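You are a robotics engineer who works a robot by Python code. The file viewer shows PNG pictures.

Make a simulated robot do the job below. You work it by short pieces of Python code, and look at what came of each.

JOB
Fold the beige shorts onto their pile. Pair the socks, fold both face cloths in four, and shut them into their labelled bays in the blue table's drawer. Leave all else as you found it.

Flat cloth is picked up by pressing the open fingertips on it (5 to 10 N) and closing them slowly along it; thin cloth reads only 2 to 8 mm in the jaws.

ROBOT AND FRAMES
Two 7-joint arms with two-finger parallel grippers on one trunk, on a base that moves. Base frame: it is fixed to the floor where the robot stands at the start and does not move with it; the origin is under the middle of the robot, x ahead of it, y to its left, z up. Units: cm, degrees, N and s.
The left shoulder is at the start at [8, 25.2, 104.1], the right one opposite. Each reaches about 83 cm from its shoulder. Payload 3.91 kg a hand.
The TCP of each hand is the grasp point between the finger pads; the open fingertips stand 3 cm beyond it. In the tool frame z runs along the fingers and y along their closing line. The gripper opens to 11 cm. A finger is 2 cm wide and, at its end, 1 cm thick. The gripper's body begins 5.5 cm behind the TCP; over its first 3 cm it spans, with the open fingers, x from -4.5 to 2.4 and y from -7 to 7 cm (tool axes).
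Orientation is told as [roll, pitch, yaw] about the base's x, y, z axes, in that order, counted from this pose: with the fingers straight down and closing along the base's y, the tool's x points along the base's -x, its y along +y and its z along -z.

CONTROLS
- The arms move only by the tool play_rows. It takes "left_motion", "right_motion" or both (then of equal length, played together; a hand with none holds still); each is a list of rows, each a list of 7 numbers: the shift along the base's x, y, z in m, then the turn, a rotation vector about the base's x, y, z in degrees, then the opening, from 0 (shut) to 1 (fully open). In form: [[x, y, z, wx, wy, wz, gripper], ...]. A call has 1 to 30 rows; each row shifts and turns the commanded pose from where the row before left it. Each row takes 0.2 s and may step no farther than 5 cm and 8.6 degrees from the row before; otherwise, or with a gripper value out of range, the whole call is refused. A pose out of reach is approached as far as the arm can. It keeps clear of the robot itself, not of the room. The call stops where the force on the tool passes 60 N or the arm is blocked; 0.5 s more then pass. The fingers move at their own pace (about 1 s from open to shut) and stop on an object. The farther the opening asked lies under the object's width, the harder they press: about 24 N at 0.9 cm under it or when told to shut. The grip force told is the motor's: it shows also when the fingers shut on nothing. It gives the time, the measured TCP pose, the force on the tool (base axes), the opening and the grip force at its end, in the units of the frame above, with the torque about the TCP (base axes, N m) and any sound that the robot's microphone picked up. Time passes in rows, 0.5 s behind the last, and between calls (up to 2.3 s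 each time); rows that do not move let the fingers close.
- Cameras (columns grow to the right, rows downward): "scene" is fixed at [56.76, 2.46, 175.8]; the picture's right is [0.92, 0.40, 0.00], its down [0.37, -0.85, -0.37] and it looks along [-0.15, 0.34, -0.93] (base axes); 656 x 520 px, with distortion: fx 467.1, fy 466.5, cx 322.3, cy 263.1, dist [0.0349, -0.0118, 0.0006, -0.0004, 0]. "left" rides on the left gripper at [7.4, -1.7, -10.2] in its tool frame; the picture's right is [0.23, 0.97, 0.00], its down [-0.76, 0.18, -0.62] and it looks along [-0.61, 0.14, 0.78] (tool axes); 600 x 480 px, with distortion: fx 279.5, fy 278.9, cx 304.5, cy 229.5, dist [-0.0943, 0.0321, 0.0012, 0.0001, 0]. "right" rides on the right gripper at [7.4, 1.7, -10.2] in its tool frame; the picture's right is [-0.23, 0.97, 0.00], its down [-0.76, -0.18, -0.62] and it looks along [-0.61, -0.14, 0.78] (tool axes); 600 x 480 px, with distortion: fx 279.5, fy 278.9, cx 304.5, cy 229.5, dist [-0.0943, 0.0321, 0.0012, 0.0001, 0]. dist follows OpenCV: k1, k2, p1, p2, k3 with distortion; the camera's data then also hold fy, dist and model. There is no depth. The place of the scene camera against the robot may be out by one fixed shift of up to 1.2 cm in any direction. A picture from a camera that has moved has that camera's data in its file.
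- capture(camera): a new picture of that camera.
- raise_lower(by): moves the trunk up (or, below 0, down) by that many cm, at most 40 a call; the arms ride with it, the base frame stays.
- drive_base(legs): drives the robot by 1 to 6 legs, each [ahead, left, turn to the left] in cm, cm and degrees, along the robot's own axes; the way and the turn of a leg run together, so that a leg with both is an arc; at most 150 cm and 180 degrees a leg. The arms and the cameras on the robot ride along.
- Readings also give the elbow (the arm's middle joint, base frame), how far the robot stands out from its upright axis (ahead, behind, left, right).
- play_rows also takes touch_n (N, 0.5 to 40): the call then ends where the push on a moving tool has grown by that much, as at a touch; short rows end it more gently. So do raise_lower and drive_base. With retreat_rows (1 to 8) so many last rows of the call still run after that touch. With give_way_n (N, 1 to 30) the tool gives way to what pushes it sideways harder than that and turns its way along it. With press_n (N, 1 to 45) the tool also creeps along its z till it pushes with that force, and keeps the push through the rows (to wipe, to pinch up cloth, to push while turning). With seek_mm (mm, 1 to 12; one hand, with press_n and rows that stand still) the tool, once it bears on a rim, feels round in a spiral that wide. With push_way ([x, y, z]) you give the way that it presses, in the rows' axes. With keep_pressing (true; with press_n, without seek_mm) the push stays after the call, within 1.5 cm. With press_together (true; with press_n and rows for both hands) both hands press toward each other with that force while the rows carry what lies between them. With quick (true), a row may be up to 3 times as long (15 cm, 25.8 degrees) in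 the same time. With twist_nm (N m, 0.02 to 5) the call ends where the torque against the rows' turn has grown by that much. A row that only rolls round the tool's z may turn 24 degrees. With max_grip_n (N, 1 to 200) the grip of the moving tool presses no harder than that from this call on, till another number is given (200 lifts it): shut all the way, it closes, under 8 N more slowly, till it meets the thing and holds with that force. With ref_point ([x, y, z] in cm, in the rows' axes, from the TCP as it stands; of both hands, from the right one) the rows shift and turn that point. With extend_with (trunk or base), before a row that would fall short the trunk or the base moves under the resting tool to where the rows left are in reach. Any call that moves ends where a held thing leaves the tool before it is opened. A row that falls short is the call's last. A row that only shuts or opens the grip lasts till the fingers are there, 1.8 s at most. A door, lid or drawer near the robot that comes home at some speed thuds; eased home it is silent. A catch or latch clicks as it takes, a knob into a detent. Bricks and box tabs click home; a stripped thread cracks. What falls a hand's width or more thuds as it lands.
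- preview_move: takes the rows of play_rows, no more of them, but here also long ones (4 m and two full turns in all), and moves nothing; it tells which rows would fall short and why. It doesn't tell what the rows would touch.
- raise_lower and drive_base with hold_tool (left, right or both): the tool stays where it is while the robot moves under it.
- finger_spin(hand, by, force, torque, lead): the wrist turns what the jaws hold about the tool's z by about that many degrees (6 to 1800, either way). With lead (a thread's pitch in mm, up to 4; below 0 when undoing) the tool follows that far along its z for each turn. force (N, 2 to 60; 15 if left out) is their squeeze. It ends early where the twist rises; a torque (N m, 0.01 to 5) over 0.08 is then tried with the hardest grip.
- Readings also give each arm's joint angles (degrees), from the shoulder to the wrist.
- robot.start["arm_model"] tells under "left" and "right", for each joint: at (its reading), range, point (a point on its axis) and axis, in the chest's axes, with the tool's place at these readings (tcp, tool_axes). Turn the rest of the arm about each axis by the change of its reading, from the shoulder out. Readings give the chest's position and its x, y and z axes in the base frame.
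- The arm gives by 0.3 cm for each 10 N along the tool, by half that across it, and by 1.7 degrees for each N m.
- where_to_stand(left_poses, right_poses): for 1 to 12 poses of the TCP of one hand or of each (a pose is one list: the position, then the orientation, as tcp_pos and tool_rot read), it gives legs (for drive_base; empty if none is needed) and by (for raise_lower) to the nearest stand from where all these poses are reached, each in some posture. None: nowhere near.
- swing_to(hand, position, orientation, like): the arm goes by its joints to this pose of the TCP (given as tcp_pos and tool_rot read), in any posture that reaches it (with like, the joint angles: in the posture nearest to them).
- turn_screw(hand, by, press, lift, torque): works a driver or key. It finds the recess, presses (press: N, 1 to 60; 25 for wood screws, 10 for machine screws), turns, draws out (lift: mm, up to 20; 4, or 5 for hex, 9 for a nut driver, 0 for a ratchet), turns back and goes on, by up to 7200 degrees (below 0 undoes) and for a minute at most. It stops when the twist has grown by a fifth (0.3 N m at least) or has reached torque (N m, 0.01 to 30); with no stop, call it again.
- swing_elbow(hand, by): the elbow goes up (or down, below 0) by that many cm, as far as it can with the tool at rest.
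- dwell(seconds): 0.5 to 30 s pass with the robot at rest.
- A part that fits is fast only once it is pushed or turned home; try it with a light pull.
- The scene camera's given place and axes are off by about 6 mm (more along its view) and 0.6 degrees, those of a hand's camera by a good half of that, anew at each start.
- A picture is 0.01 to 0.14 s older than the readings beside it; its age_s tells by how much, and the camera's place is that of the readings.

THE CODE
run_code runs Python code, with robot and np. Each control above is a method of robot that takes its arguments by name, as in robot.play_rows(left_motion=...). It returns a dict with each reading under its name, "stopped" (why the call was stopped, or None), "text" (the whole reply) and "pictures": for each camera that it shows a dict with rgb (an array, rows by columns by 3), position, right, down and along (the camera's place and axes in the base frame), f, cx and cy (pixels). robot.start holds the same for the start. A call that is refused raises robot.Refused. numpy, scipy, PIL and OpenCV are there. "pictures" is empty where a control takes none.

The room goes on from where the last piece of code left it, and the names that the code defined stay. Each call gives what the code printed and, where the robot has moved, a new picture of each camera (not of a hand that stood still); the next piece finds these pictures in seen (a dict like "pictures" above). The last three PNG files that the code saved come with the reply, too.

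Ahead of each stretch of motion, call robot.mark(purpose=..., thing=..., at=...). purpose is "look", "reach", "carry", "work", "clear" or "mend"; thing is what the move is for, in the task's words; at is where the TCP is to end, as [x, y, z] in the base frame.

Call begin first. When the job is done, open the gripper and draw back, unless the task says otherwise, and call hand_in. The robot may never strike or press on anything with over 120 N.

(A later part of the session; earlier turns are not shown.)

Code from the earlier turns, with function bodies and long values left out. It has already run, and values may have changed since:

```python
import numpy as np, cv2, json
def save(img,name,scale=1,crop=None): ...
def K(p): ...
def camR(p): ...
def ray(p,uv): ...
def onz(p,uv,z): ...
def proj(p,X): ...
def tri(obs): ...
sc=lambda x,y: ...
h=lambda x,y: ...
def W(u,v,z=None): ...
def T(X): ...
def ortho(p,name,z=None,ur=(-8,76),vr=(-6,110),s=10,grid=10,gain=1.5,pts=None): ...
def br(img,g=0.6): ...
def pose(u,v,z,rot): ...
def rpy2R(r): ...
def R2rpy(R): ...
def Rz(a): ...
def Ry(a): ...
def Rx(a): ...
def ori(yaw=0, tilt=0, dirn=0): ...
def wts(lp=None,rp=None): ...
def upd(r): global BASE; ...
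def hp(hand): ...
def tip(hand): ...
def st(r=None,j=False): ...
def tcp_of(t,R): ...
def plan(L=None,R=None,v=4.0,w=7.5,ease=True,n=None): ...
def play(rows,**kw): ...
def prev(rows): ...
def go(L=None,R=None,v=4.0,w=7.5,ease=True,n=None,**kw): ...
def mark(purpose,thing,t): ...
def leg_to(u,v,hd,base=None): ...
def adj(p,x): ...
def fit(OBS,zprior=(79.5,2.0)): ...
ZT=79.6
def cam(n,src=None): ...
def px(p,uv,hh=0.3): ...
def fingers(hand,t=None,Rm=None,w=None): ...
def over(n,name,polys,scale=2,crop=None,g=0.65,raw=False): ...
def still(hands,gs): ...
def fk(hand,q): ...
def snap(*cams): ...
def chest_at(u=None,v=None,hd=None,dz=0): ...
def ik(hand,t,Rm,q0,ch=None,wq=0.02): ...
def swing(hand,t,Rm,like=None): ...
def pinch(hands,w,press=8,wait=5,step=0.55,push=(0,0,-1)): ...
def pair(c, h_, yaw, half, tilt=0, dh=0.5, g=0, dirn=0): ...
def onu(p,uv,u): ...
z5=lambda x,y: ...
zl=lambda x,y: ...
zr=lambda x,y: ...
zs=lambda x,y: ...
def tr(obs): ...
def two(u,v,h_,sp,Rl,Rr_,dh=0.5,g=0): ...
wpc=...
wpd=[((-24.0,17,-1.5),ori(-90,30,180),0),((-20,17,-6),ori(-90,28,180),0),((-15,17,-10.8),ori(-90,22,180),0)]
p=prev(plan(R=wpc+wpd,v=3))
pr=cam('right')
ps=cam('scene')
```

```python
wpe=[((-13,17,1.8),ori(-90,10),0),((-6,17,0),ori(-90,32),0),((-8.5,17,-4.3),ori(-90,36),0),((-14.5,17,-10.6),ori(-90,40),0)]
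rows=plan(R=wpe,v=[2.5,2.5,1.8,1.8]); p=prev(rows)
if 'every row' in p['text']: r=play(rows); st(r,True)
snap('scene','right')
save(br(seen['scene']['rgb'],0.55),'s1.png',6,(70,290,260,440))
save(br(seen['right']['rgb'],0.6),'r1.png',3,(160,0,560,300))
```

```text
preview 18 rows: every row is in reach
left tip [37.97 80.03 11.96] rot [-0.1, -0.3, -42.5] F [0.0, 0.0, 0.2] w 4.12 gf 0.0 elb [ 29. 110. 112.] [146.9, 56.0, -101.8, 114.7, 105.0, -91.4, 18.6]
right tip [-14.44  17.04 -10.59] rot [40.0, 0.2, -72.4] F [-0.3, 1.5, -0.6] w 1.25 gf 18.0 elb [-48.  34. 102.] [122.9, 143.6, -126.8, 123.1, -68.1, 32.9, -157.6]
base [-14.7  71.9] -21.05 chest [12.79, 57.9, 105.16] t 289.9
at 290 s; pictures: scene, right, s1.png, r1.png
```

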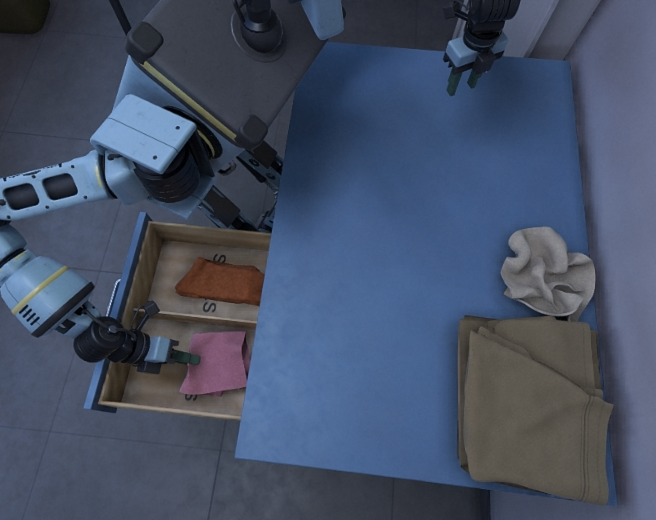

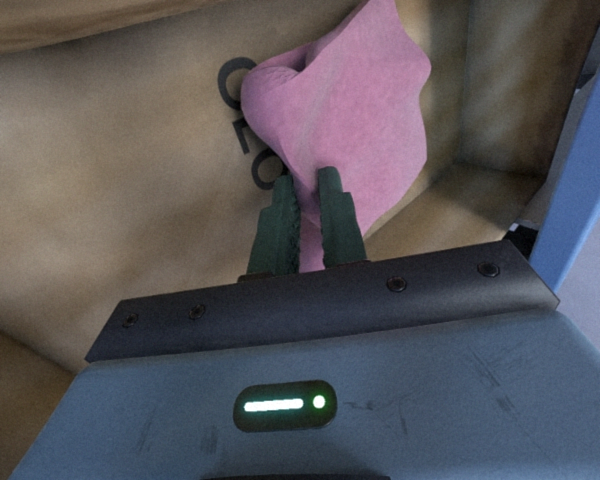

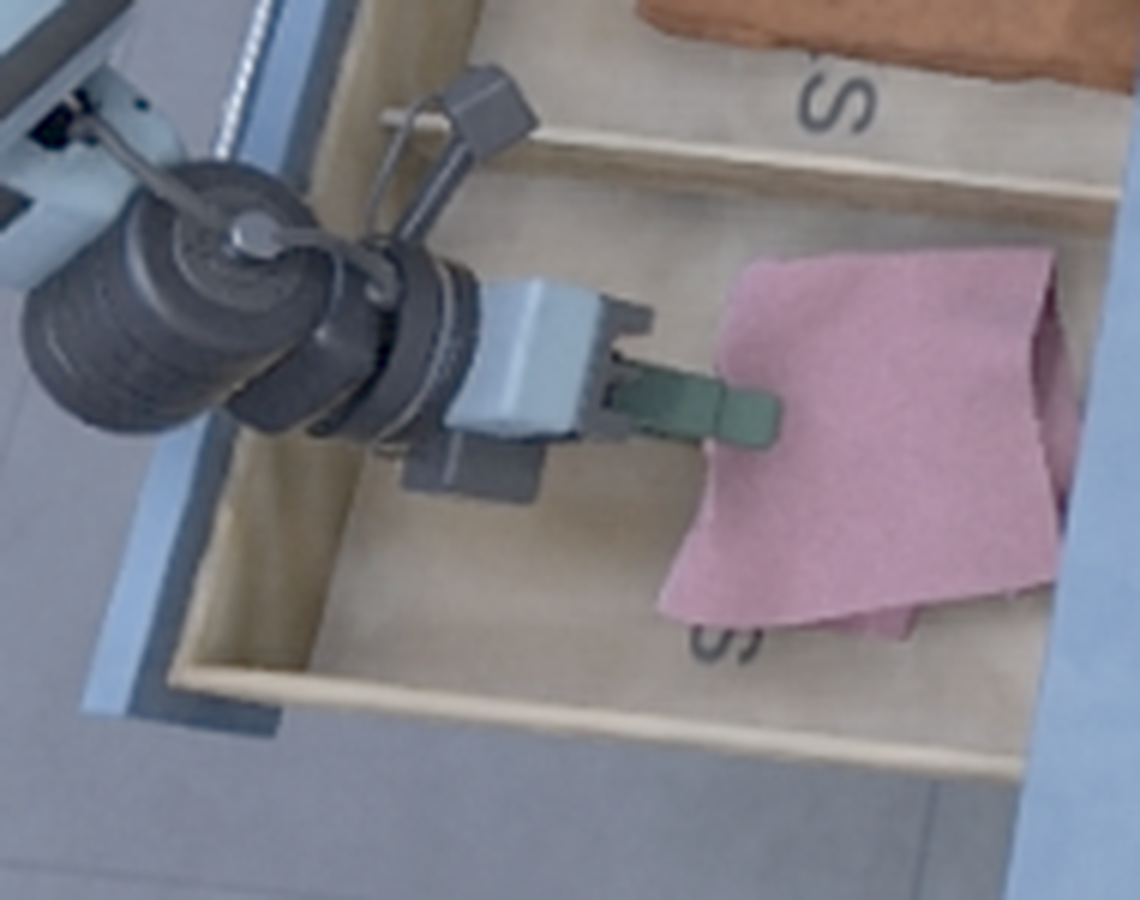

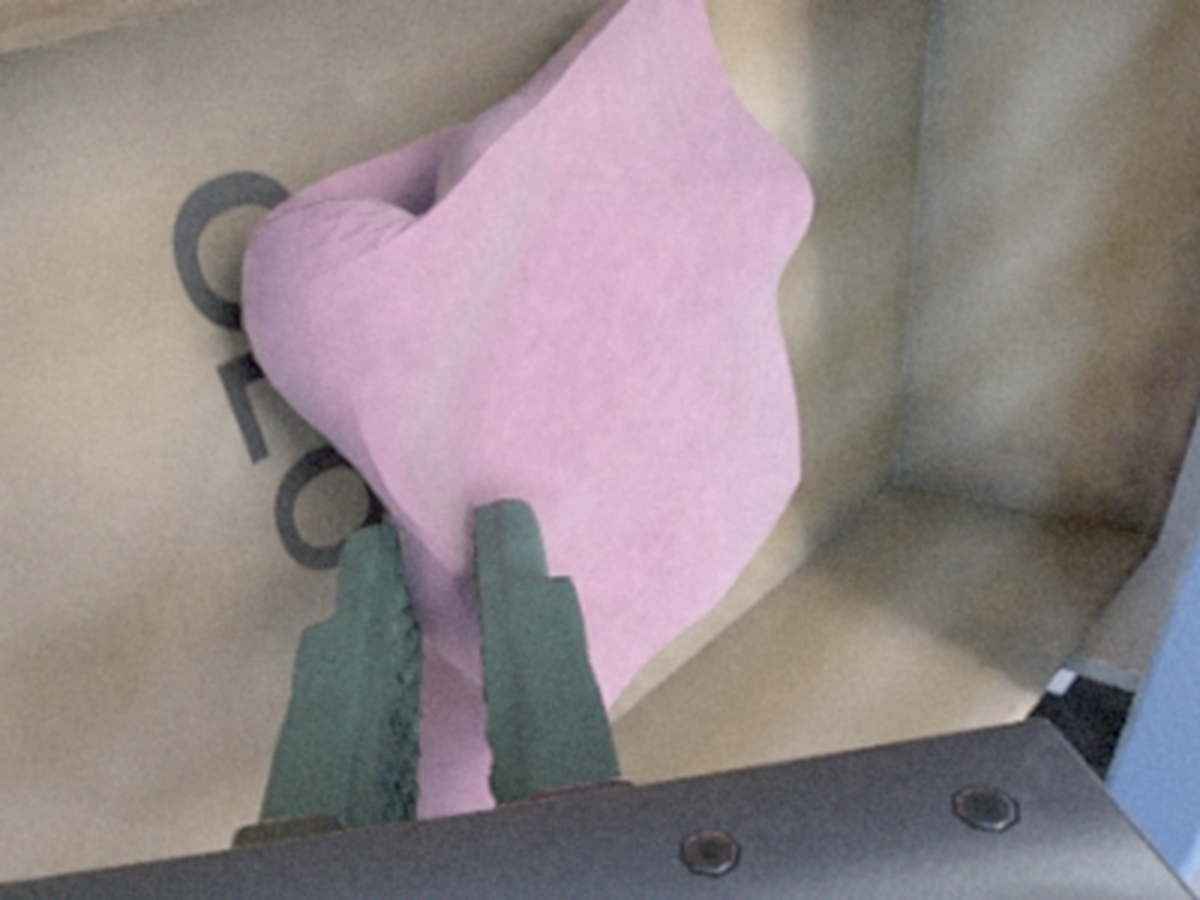

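```python
imgs=[robot.capture(camera='scene')['pictures']['scene'] for _ in range(1)]
save(br(imgs[0]['rgb'],0.55),'s1.png',12,(170,320,260,410))
ortho(cam('scene'),'o0.png',z=65.4+1.2,ur=(-24,4),vr=(4,30),s=36,grid=5,gain=2.0);
ortho(cam('right'),'o1.png',z=66+1.5,ur=(-24,8),vr=(4,30),s=30,grid=5,gain=1.3);
```

```text
at 290 s; pictures: s1.png, o0.png, o1.png
```

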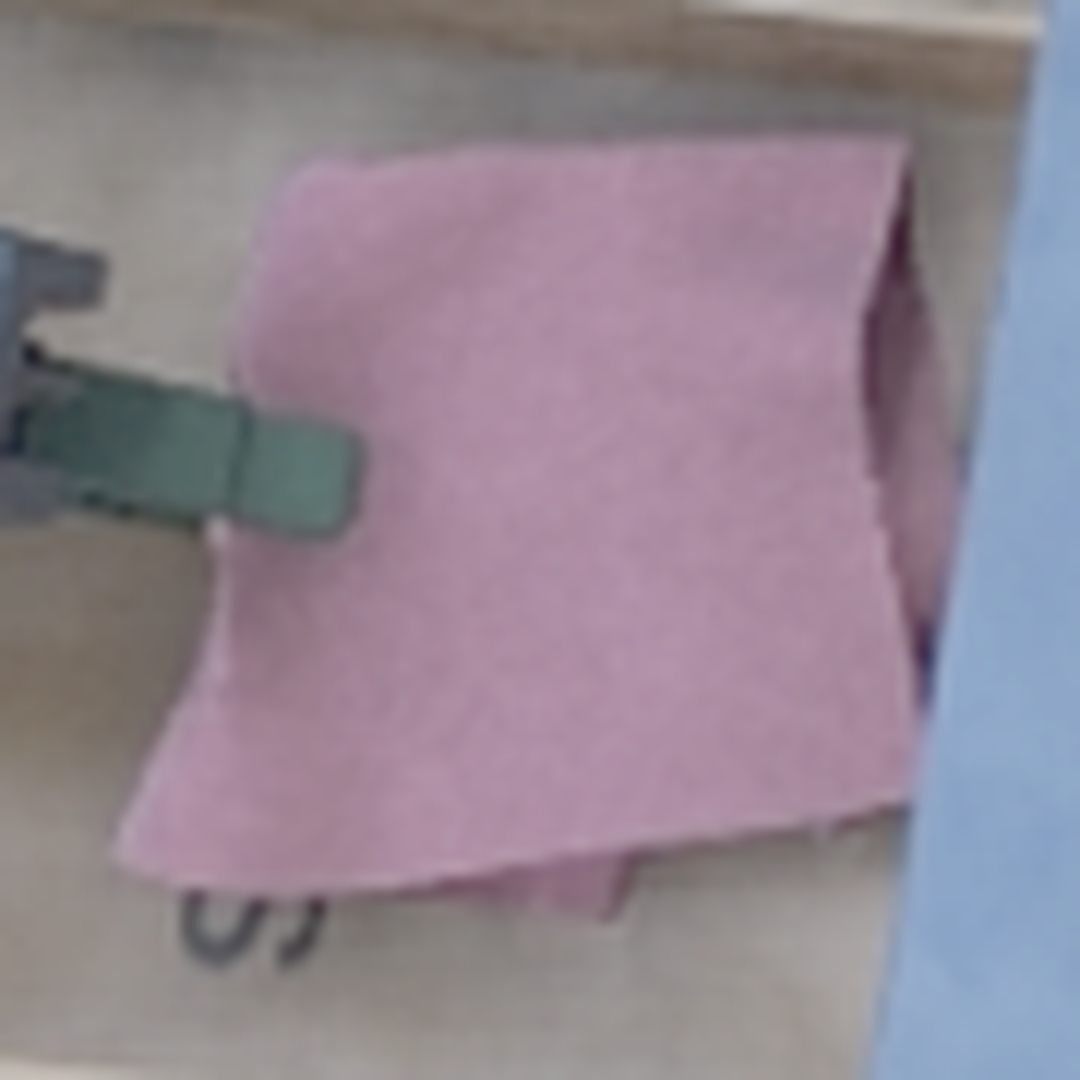

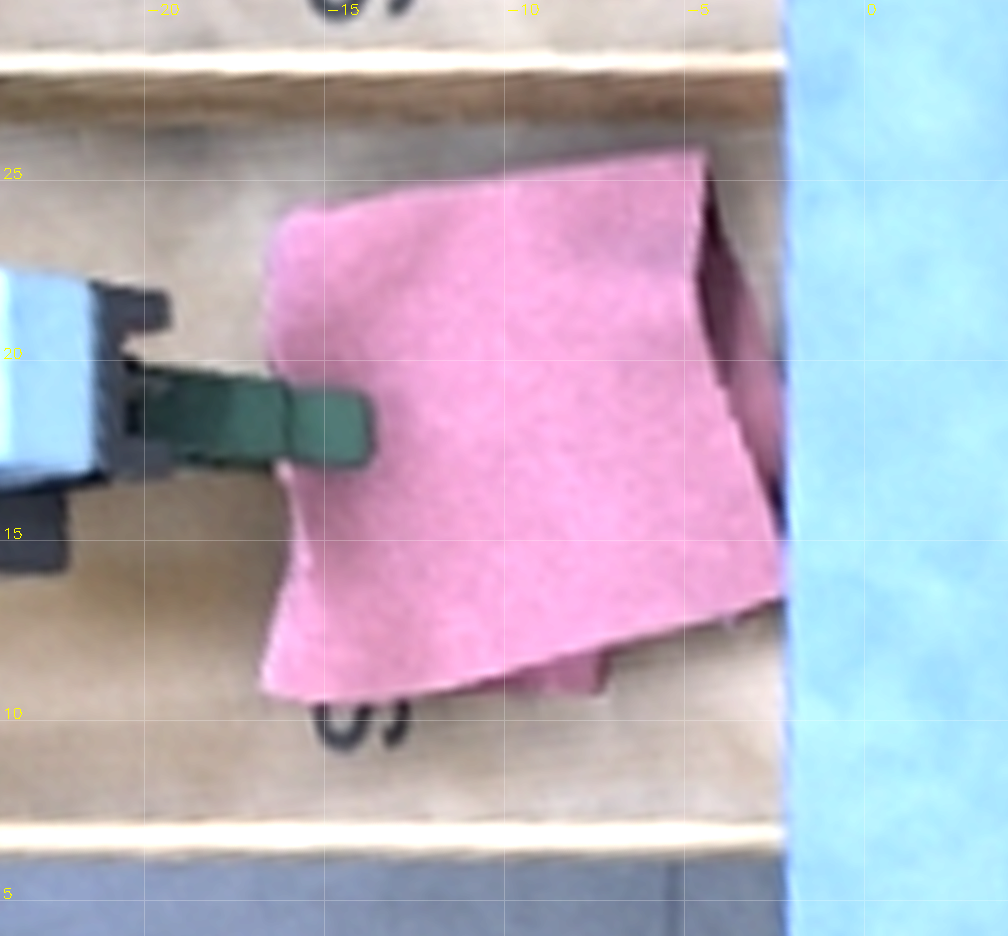

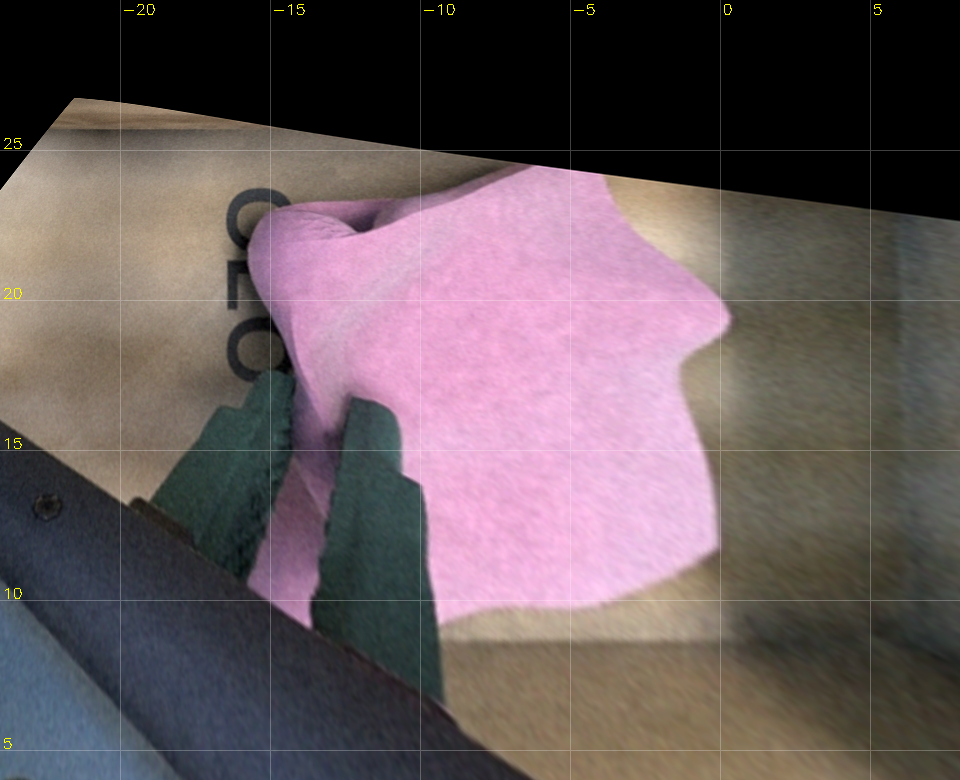

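```python
rows=plan(R=[((-17.5,16.6,-11.3),ori(-88,27),0),((-20.5,16.2,-11.4),ori(-86,13),0)],v=1.2,w=5); p=prev(rows)
if 'every row' in p['text']: r=play(rows,touch_n=6); st(r,True)
snap('scene','right')
ortho(cam('scene'),'o0.png',z=65.4+1.2,ur=(-30,0),vr=(4,30),s=36,grid=5,gain=2.0);
```

```text
preview 7 rows: every row is in reach
left tip [37.98 80.02 11.95] rot [-0.1, -0.3, -42.5] F [0.0, 0.0, 0.2] w 4.12 gf 0.0 elb [ 29. 110. 112.] [146.9, 55.9, -101.8, 114.7, 105.0, -91.4, 18.6]
right tip [-20.46  16.1  -11.38] rot [13.1, -1.0, -68.7] F [0.6, 0.9, 0.4] w 1.25 gf 18.1 elb [-43.  27. 113.] [93.6, 131.2, -113.1, 127.3, -93.4, 30.1, -125.2]
base [-14.7  71.9] -21.05 chest [12.79, 57.91, 105.2] t 292.4
at 292 s; pictures: scene, right, o0.png
```

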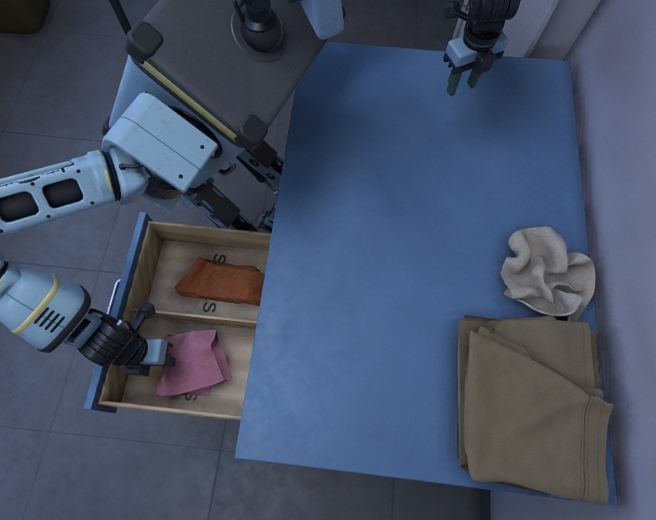

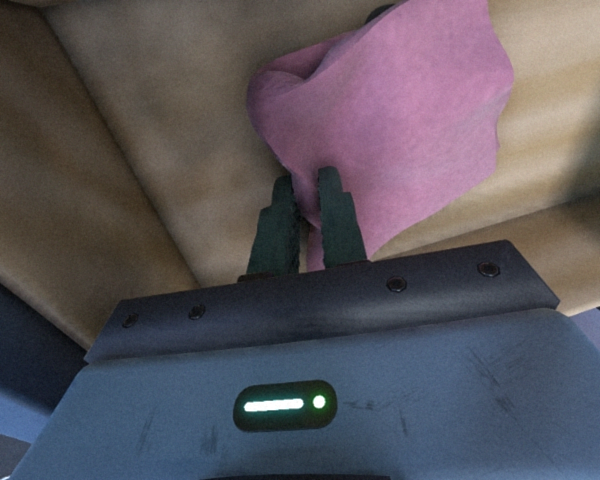

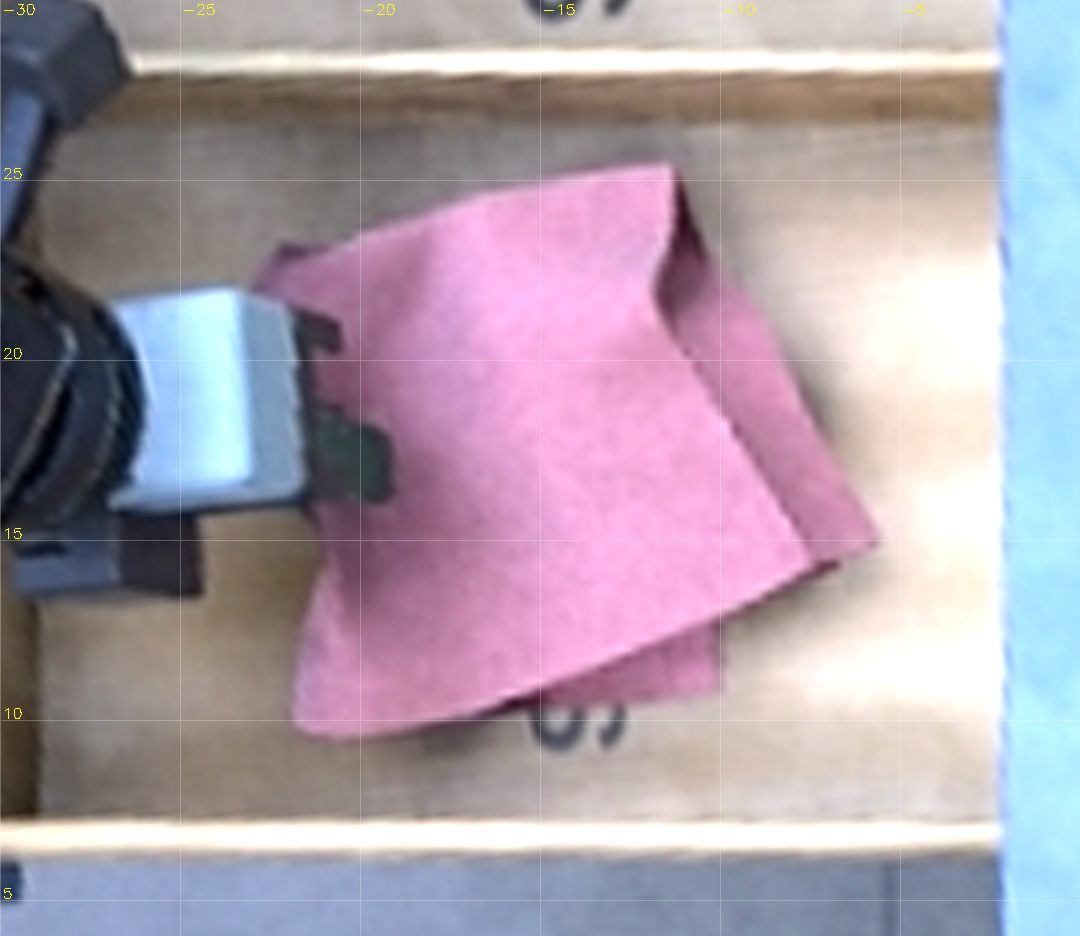

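```python
mark('clear','pink face cloth',(-20,16,-3))
r=play(still(['right'],[3.2]))
rows=plan(R=[((-22,16.1,-10.6),ori(-86,2),3.2),((-22,16,-6),ori(-86,0),3.2),((-21,14,-1),ori(-86,0),3.2)],v=[1.2,2,2.5]); p=prev(rows)
if 'every row' in p['text']: r=play(rows); st(r,True)
snap('scene','right')
ortho(cam('scene'),'o0.png',z=65.4+1.2,ur=(-30,0),vr=(4,30),s=36,grid=5,gain=2.0);
save(br(seen['right']['rgb'],0.6),'r1.png',3,(160,0,560,300))
```

```text
preview 8 rows: every row is in reach
left tip [37.99 80.02 11.95] rot [-0.1, -0.3, -42.5] F [0.0, 0.0, 0.1] w 4.12 gf 0.1 elb [ 29. 110. 112.] [146.9, 55.9, -101.8, 114.7, 105.0, -91.4, 18.6]
right tip [-20.97  14.13  -0.99] rot [0.2, 0.0, -68.6] F [0.0, 0.4, 0.0] w 3.25 gf 0.0 elb [-42.  29. 118.] [87.1, 137.6, -87.2, 131.6, -83.7, 55.7, -122.2]
base [-14.7  71.9] -21.05 chest [12.81, 57.9, 105.18] t 295.0
at 295 s; pictures: scene, right, o0.png, r1.png
```

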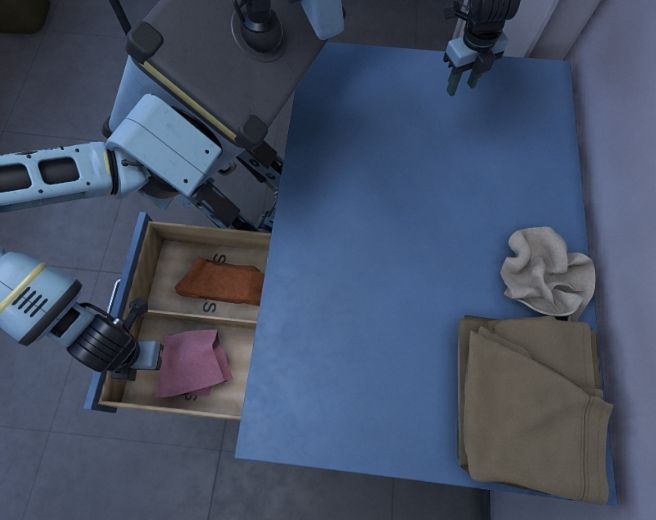

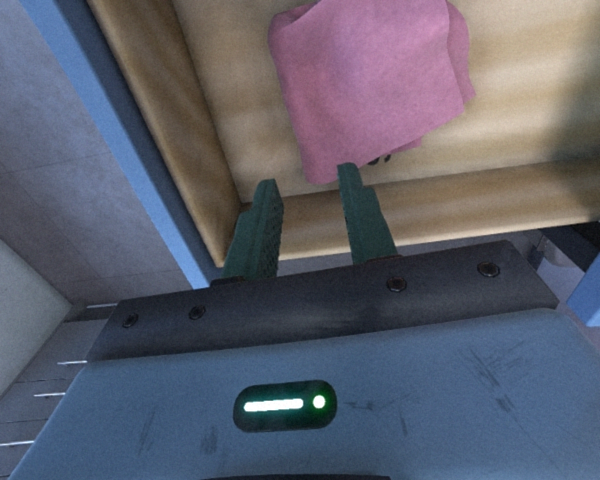

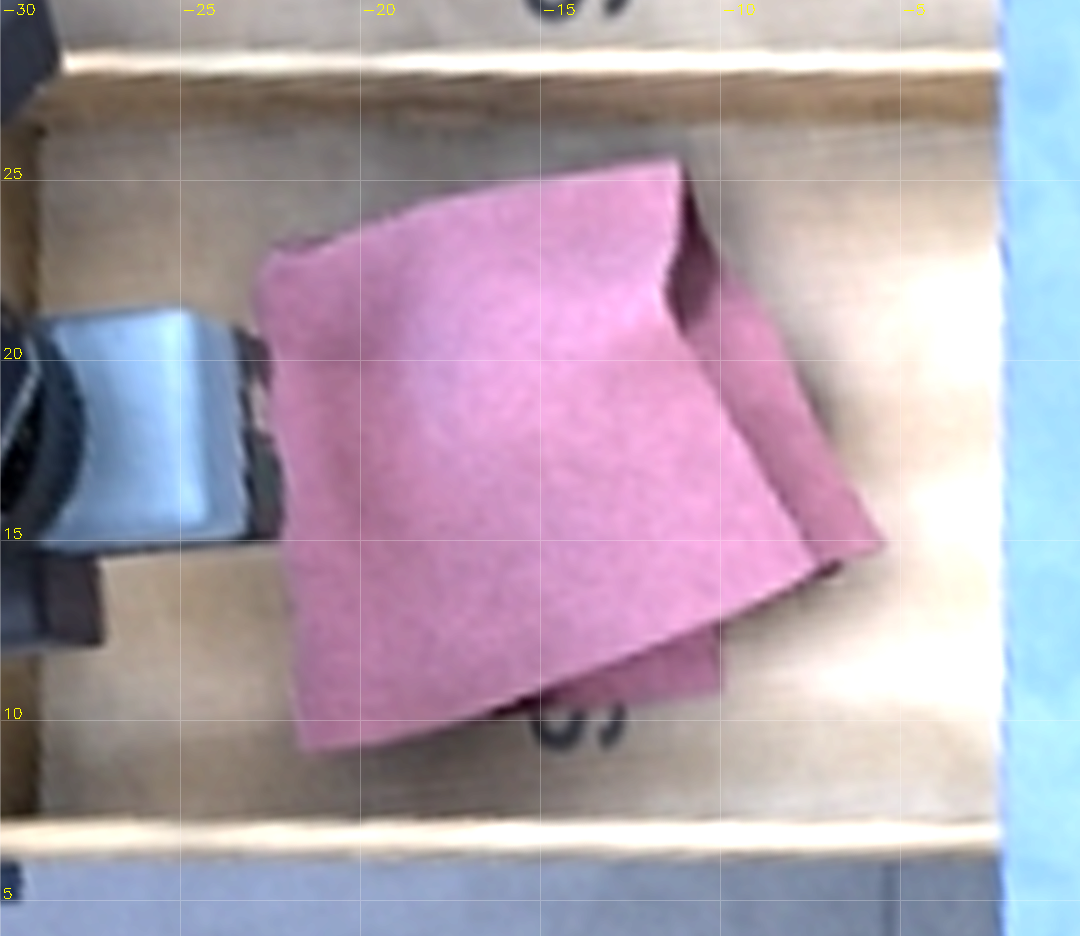

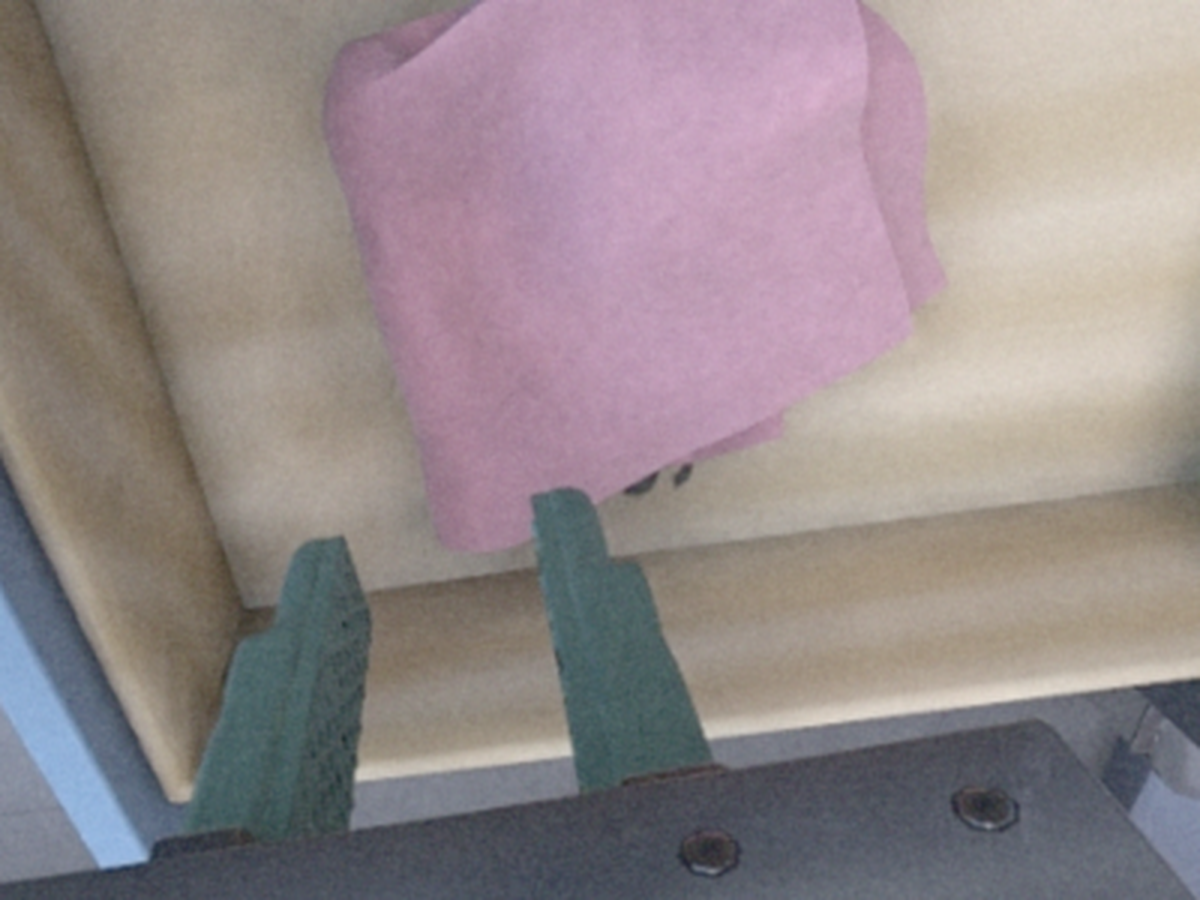

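```python
pr=cam('right')
c1=px(pr,(463.3,111.7),-12.5); c2=px(pr,(475,95),-12.9); c4=px(pr,(420,145),-13.3); print(c1,c2,c4)
s0=c1+np.array([-1.3,1.3]); d=(c4-c1)*0.8+np.array([0,-0.3]); print(s0,d)
mark('mend','pink face cloth',(*(s0+d),-12.5))
Rp=ori(-86,10)
rows=plan(R=[((s0[0]-4,s0[1],-6),Rp,0.5),((*s0,-11.9),Rp,0.5)],v=[3,2]); p=prev(rows)
if 'every row' in p['text']:
    r=play(rows); st(r)
    r=play(still(['right'],[0.5]*5),press_n=3,push_way=[0,0,-1]); st(r)
```

```text
[-7.1 13. ] [-6.1 14.2] [-10.4  10.1]
[-8.4 14.3] [-2.64 -2.62]
preview 9 rows: every row is in reach
left tip [37.97 80.03 11.96] rot [-0.1, -0.3, -42.5] F [-0.1, 0.1, 0.0] w 4.12 gf 0.1 elb [ 29. 110. 112.] 
right tip [ -8.48  14.2  -11.92] rot [9.7, -0.6, -68.6] F [-0.3, 1.0, 0.8] w 0.6 gf 0.8 elb [-35.  18. 110.] 
base [-14.7  71.9] -21.05 chest [12.8, 57.91, 105.15] t 297.3
left tip [37.98 80.03 11.95] rot [-0.1, -0.3, -42.5] F [-0.1, 0.1, 0.0] w 4.12 gf 0.1 elb [ 29. 110. 112.] 
right tip [ -8.44  14.19 -12.09] rot [9.7, -0.6, -68.6] F [0.6, 0.9, 1.2] w 0.53 gf 0.1 elb [-35.  18. 110.] 
base [-14.7  71.9] -21.05 chest [12.81, 57.91, 105.15] t 298.9
at 299 s; pictures: scene, right
```

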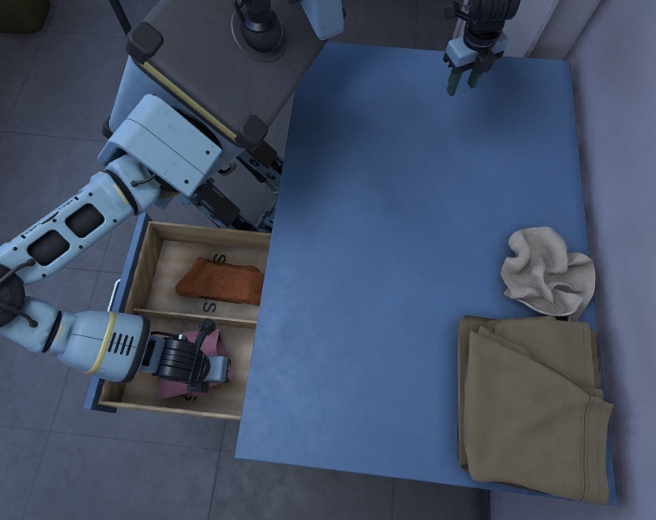

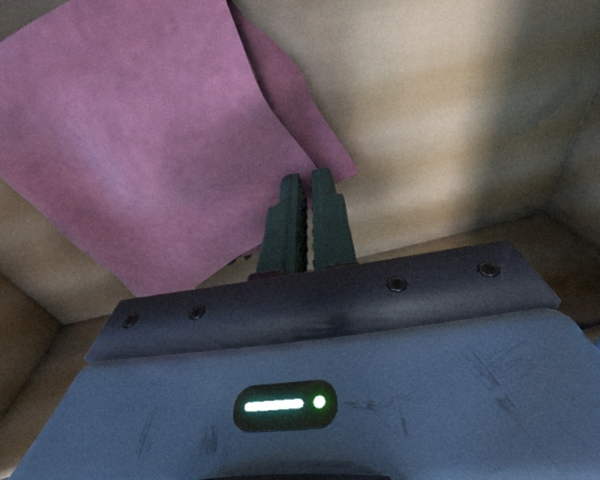

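```python
t0=tip('right')
rows=plan(R=[((t0[0]-2.6,t0[1]-3.0,t0[2]),None,0.5)],v=0.5)
rows['right']=still(['right'],[0.5]*5)['right']+rows['right']
r=play(rows,press_n=3,push_way=[0,0,-1]); st(r)
mark('clear','pink face cloth',(-20,13,2))
go(R=[((-11.5,11.5,-8),None,1),((-20,13,1),ori(-86,0),3)],v=[2,3])
snap('scene','right')
ortho(cam('scene'),'o0.png',z=65.4+1.2,ur=(-30,0),vr=(4,30),s=36,grid=5,gain=2.0);
save(br(seen['right']['rgb'],0.6),'r1.png',3,(160,0,560,300))
```

```text
left tip [37.99 80.04 11.95] rot [-0.1, -0.3, -42.5] F [-0.2, 0.1, -0.1] w 4.12 gf 0.1 elb [ 29. 110. 112.] 
right tip [-11.1   11.23 -12.29] rot [9.7, -0.4, -68.6] F [0.6, 2.3, 2.5] w 0.5 gf 0.1 elb [-36.  19. 110.] 
base [-14.7  71.9] -21.05 chest [12.8, 57.93, 105.15] t 302.3
left tip [37.98 80.02 11.96] rot [-0.1, -0.3, -42.5] F [0.0, 0.1, 0.1] w 4.12 gf 0.1 elb [ 29. 110. 112.] 
right tip [-19.99  12.98   0.89] rot [0.1, -0.2, -68.6] F [-0.2, 0.8, 0.0] w 3.12 gf 0.1 elb [-42.  29. 118.] 
base [-14.7  71.9] -21.05 chest [12.79, 57.89, 105.23] t 305.0
at 305 s; pictures: scene, right, o0.png, r1.png
```

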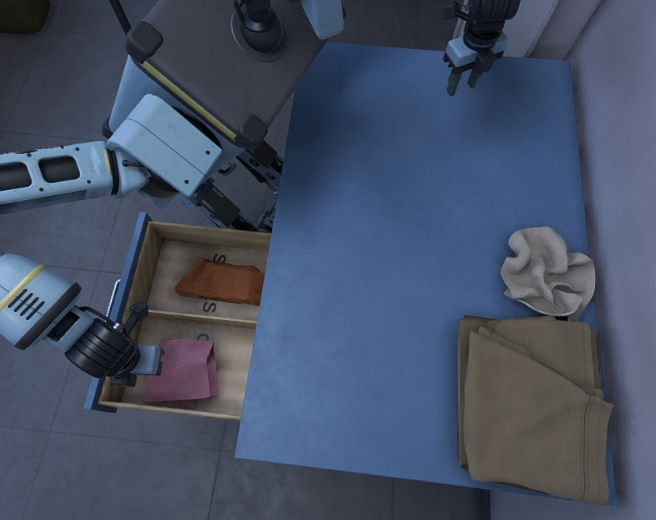

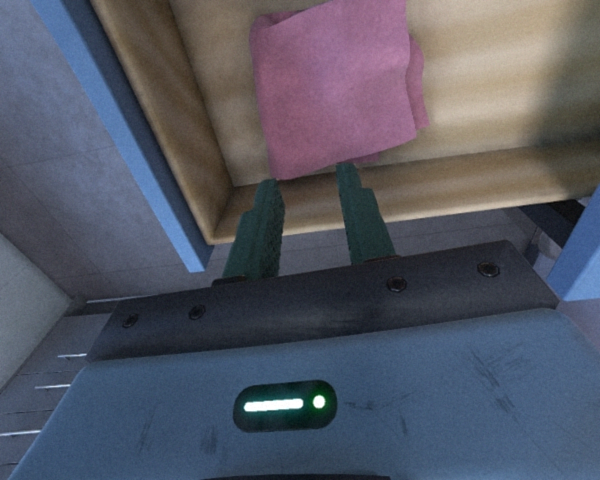

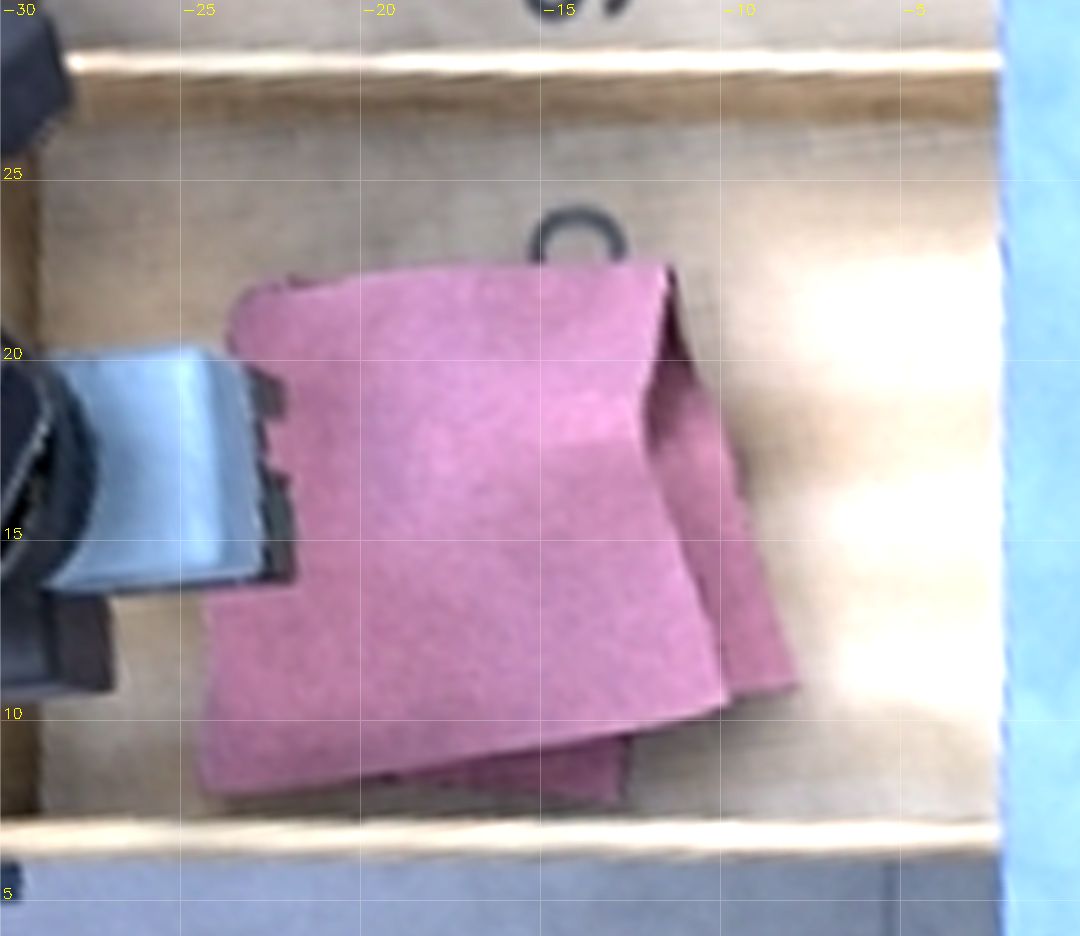

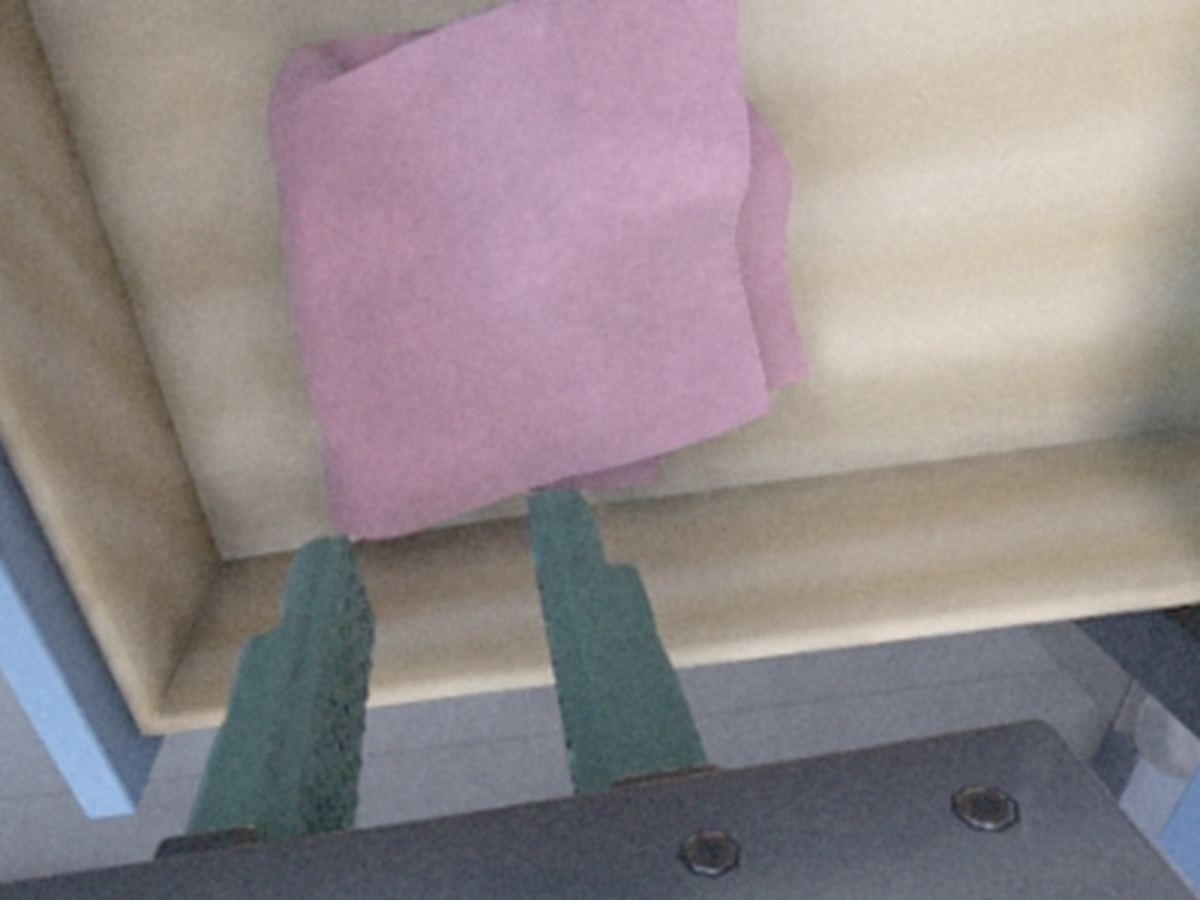

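```python
mark('mend','pink face cloth',(-23,12.8,-14.5))
Rp=ori(-88,12,180)
rows=plan(R=[((-19,13.2,-7),Rp,0.5),((-19.3,13.2,-11.5),Rp,0.5),((-22.8,12.8,-11.55),Rp,0.5),((-22.5,13,-7),Rp,0.5),((-23,14,2),ori(-86,0),2)],v=[3,1.8,0.7,2,3]); p=prev(rows)
if 'every row' in p['text']: r=play(rows,touch_n=8); st(r)
snap('scene','right')
ortho(cam('scene'),'o0.png',z=65.4+1.2,ur=(-30,0),vr=(4,30),s=36,grid=5,gain=2.0);
save(br(seen['right']['rgb'],0.6),'r1.png',3,(160,0,560,300))
```

```text
preview 17 rows: every row is in reach
left tip [37.98 80.01 11.96] rot [-0.1, -0.3, -42.5] F [0.0, -0.1, 0.1] w 4.12 gf 0.0 elb [ 29. 110. 112.] 
right tip [-23.03  13.97   1.99] rot [0.0, -0.1, -68.3] F [0.1, 0.5, -0.3] w 2.02 gf 0.2 elb [-42.  32. 120.] 
base [-14.7  71.9] -21.05 chest [12.81, 57.88, 105.15] t 317.6
at 318 s; pictures: scene, right, o0.png, r1.png
```

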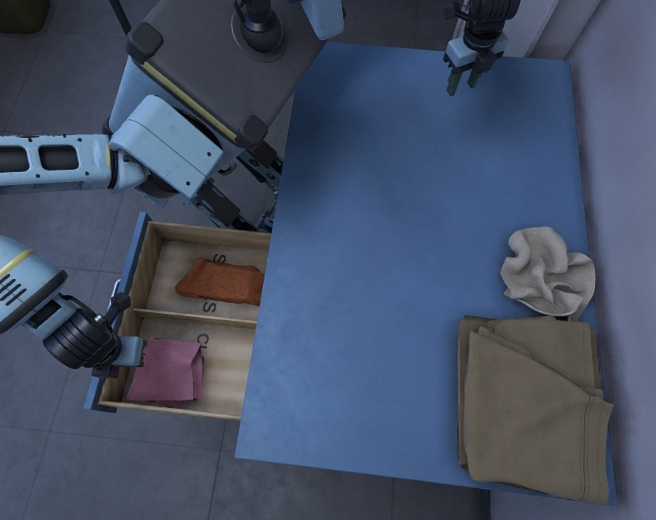

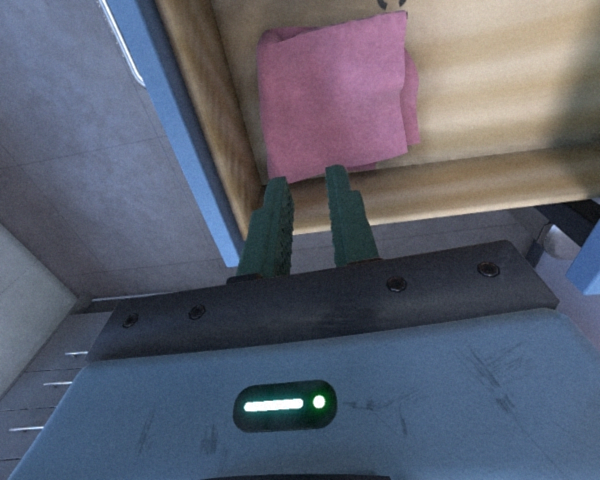

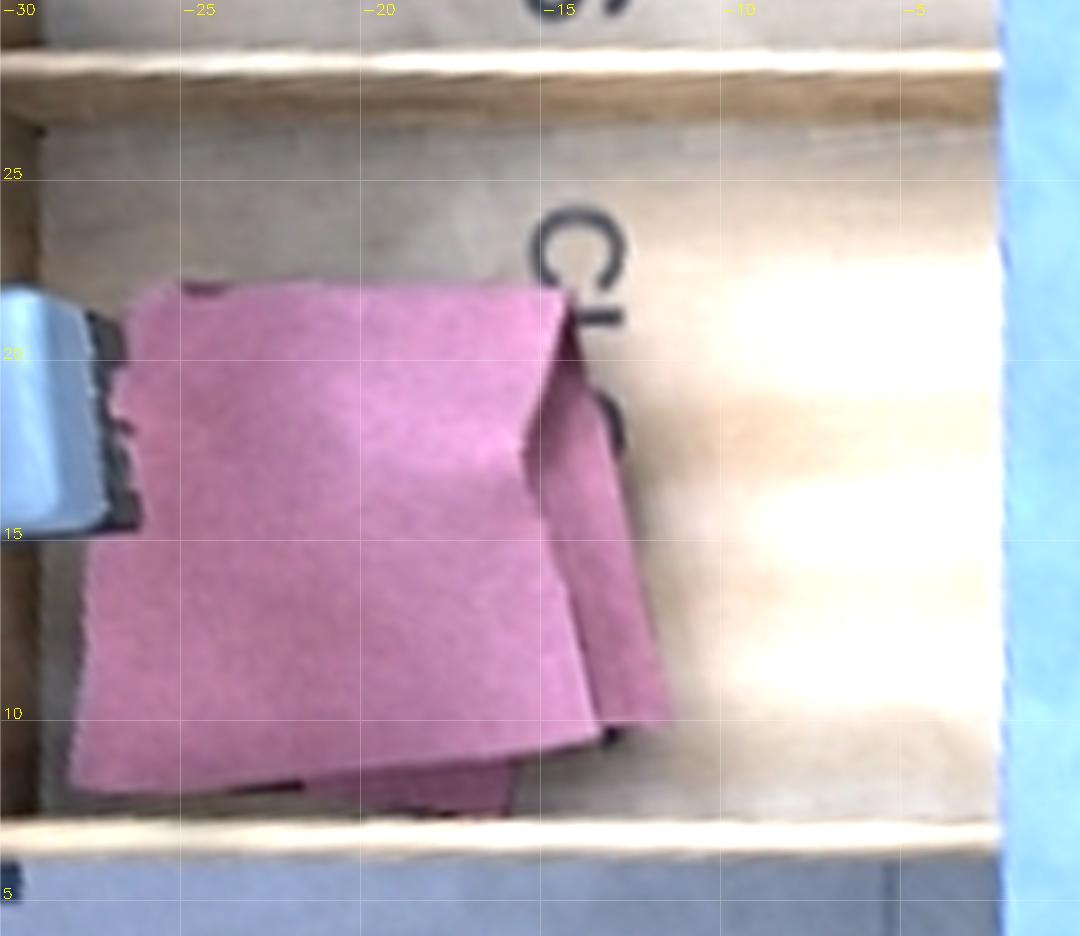

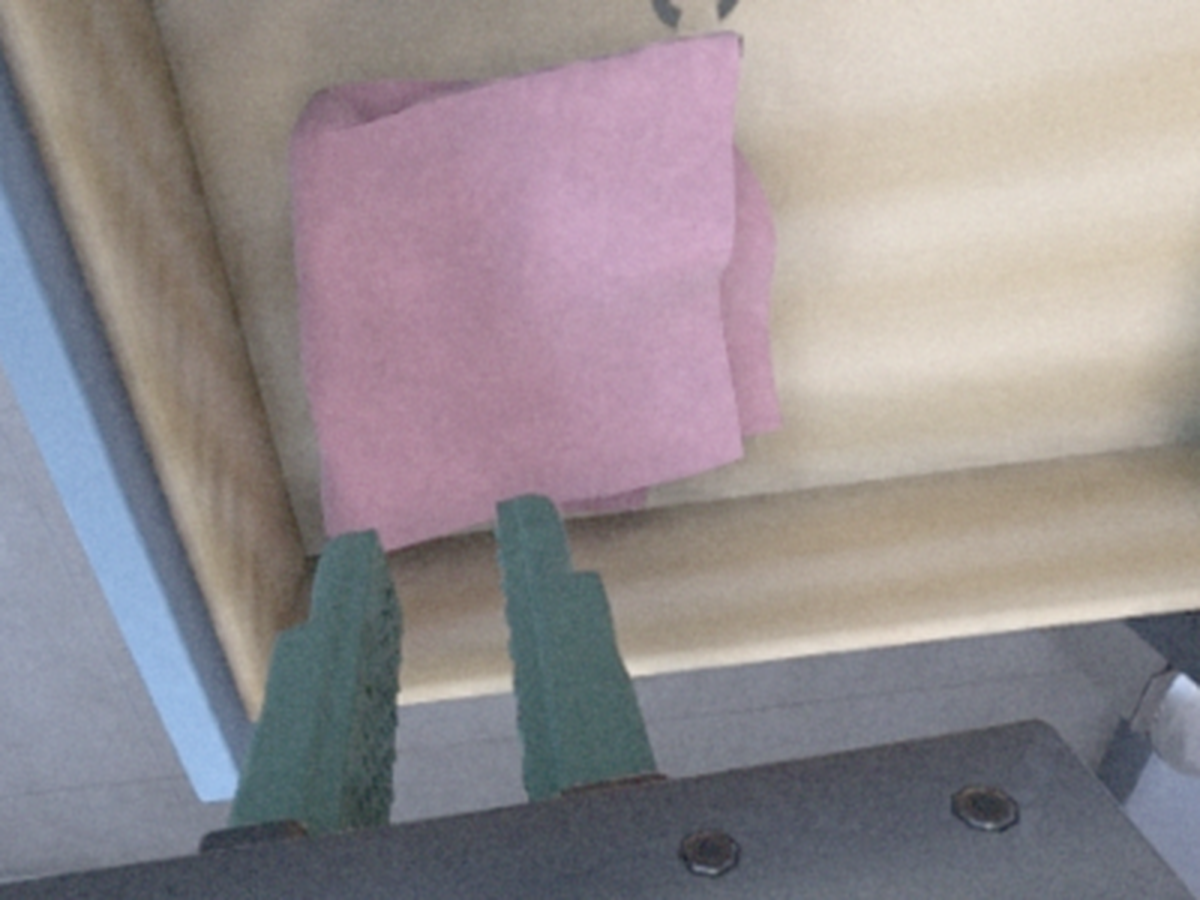

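```python
snap('left','right','scene')
save(br(seen['scene']['rgb'],0.75),'a.png',2)
save(br(seen['left']['rgb'],0.75),'b.png',2)
ortho(cam('scene'),'c.png',z=ZT+1,ur=(40,76),vr=(24,62),s=26,grid=5,gain=1.1)
st(None,True)
```

```text
left tip [37.98 80.01 11.96] rot [-0.1, -0.3, -42.5] F [0.0, -0.1, 0.1] w 4.12 gf 0.0 elb [ 29. 110. 112.] [147.0, 55.9, -101.8, 114.7, 105.0, -91.4, 18.6]
right tip [-23.03  13.97   1.99] rot [0.0, -0.1, -68.3] F [0.1, 0.5, -0.3] w 2.02 gf 0.2 elb [-42.  32. 120.] [83.8, 143.7, -84.0, 131.1, -76.6, 55.7, -130.1]
base [-14.7  71.9] -21.05 chest [12.81, 57.88, 105.15] t 317.6
at 318 s; pictures: a.png, b.png, c.png
```

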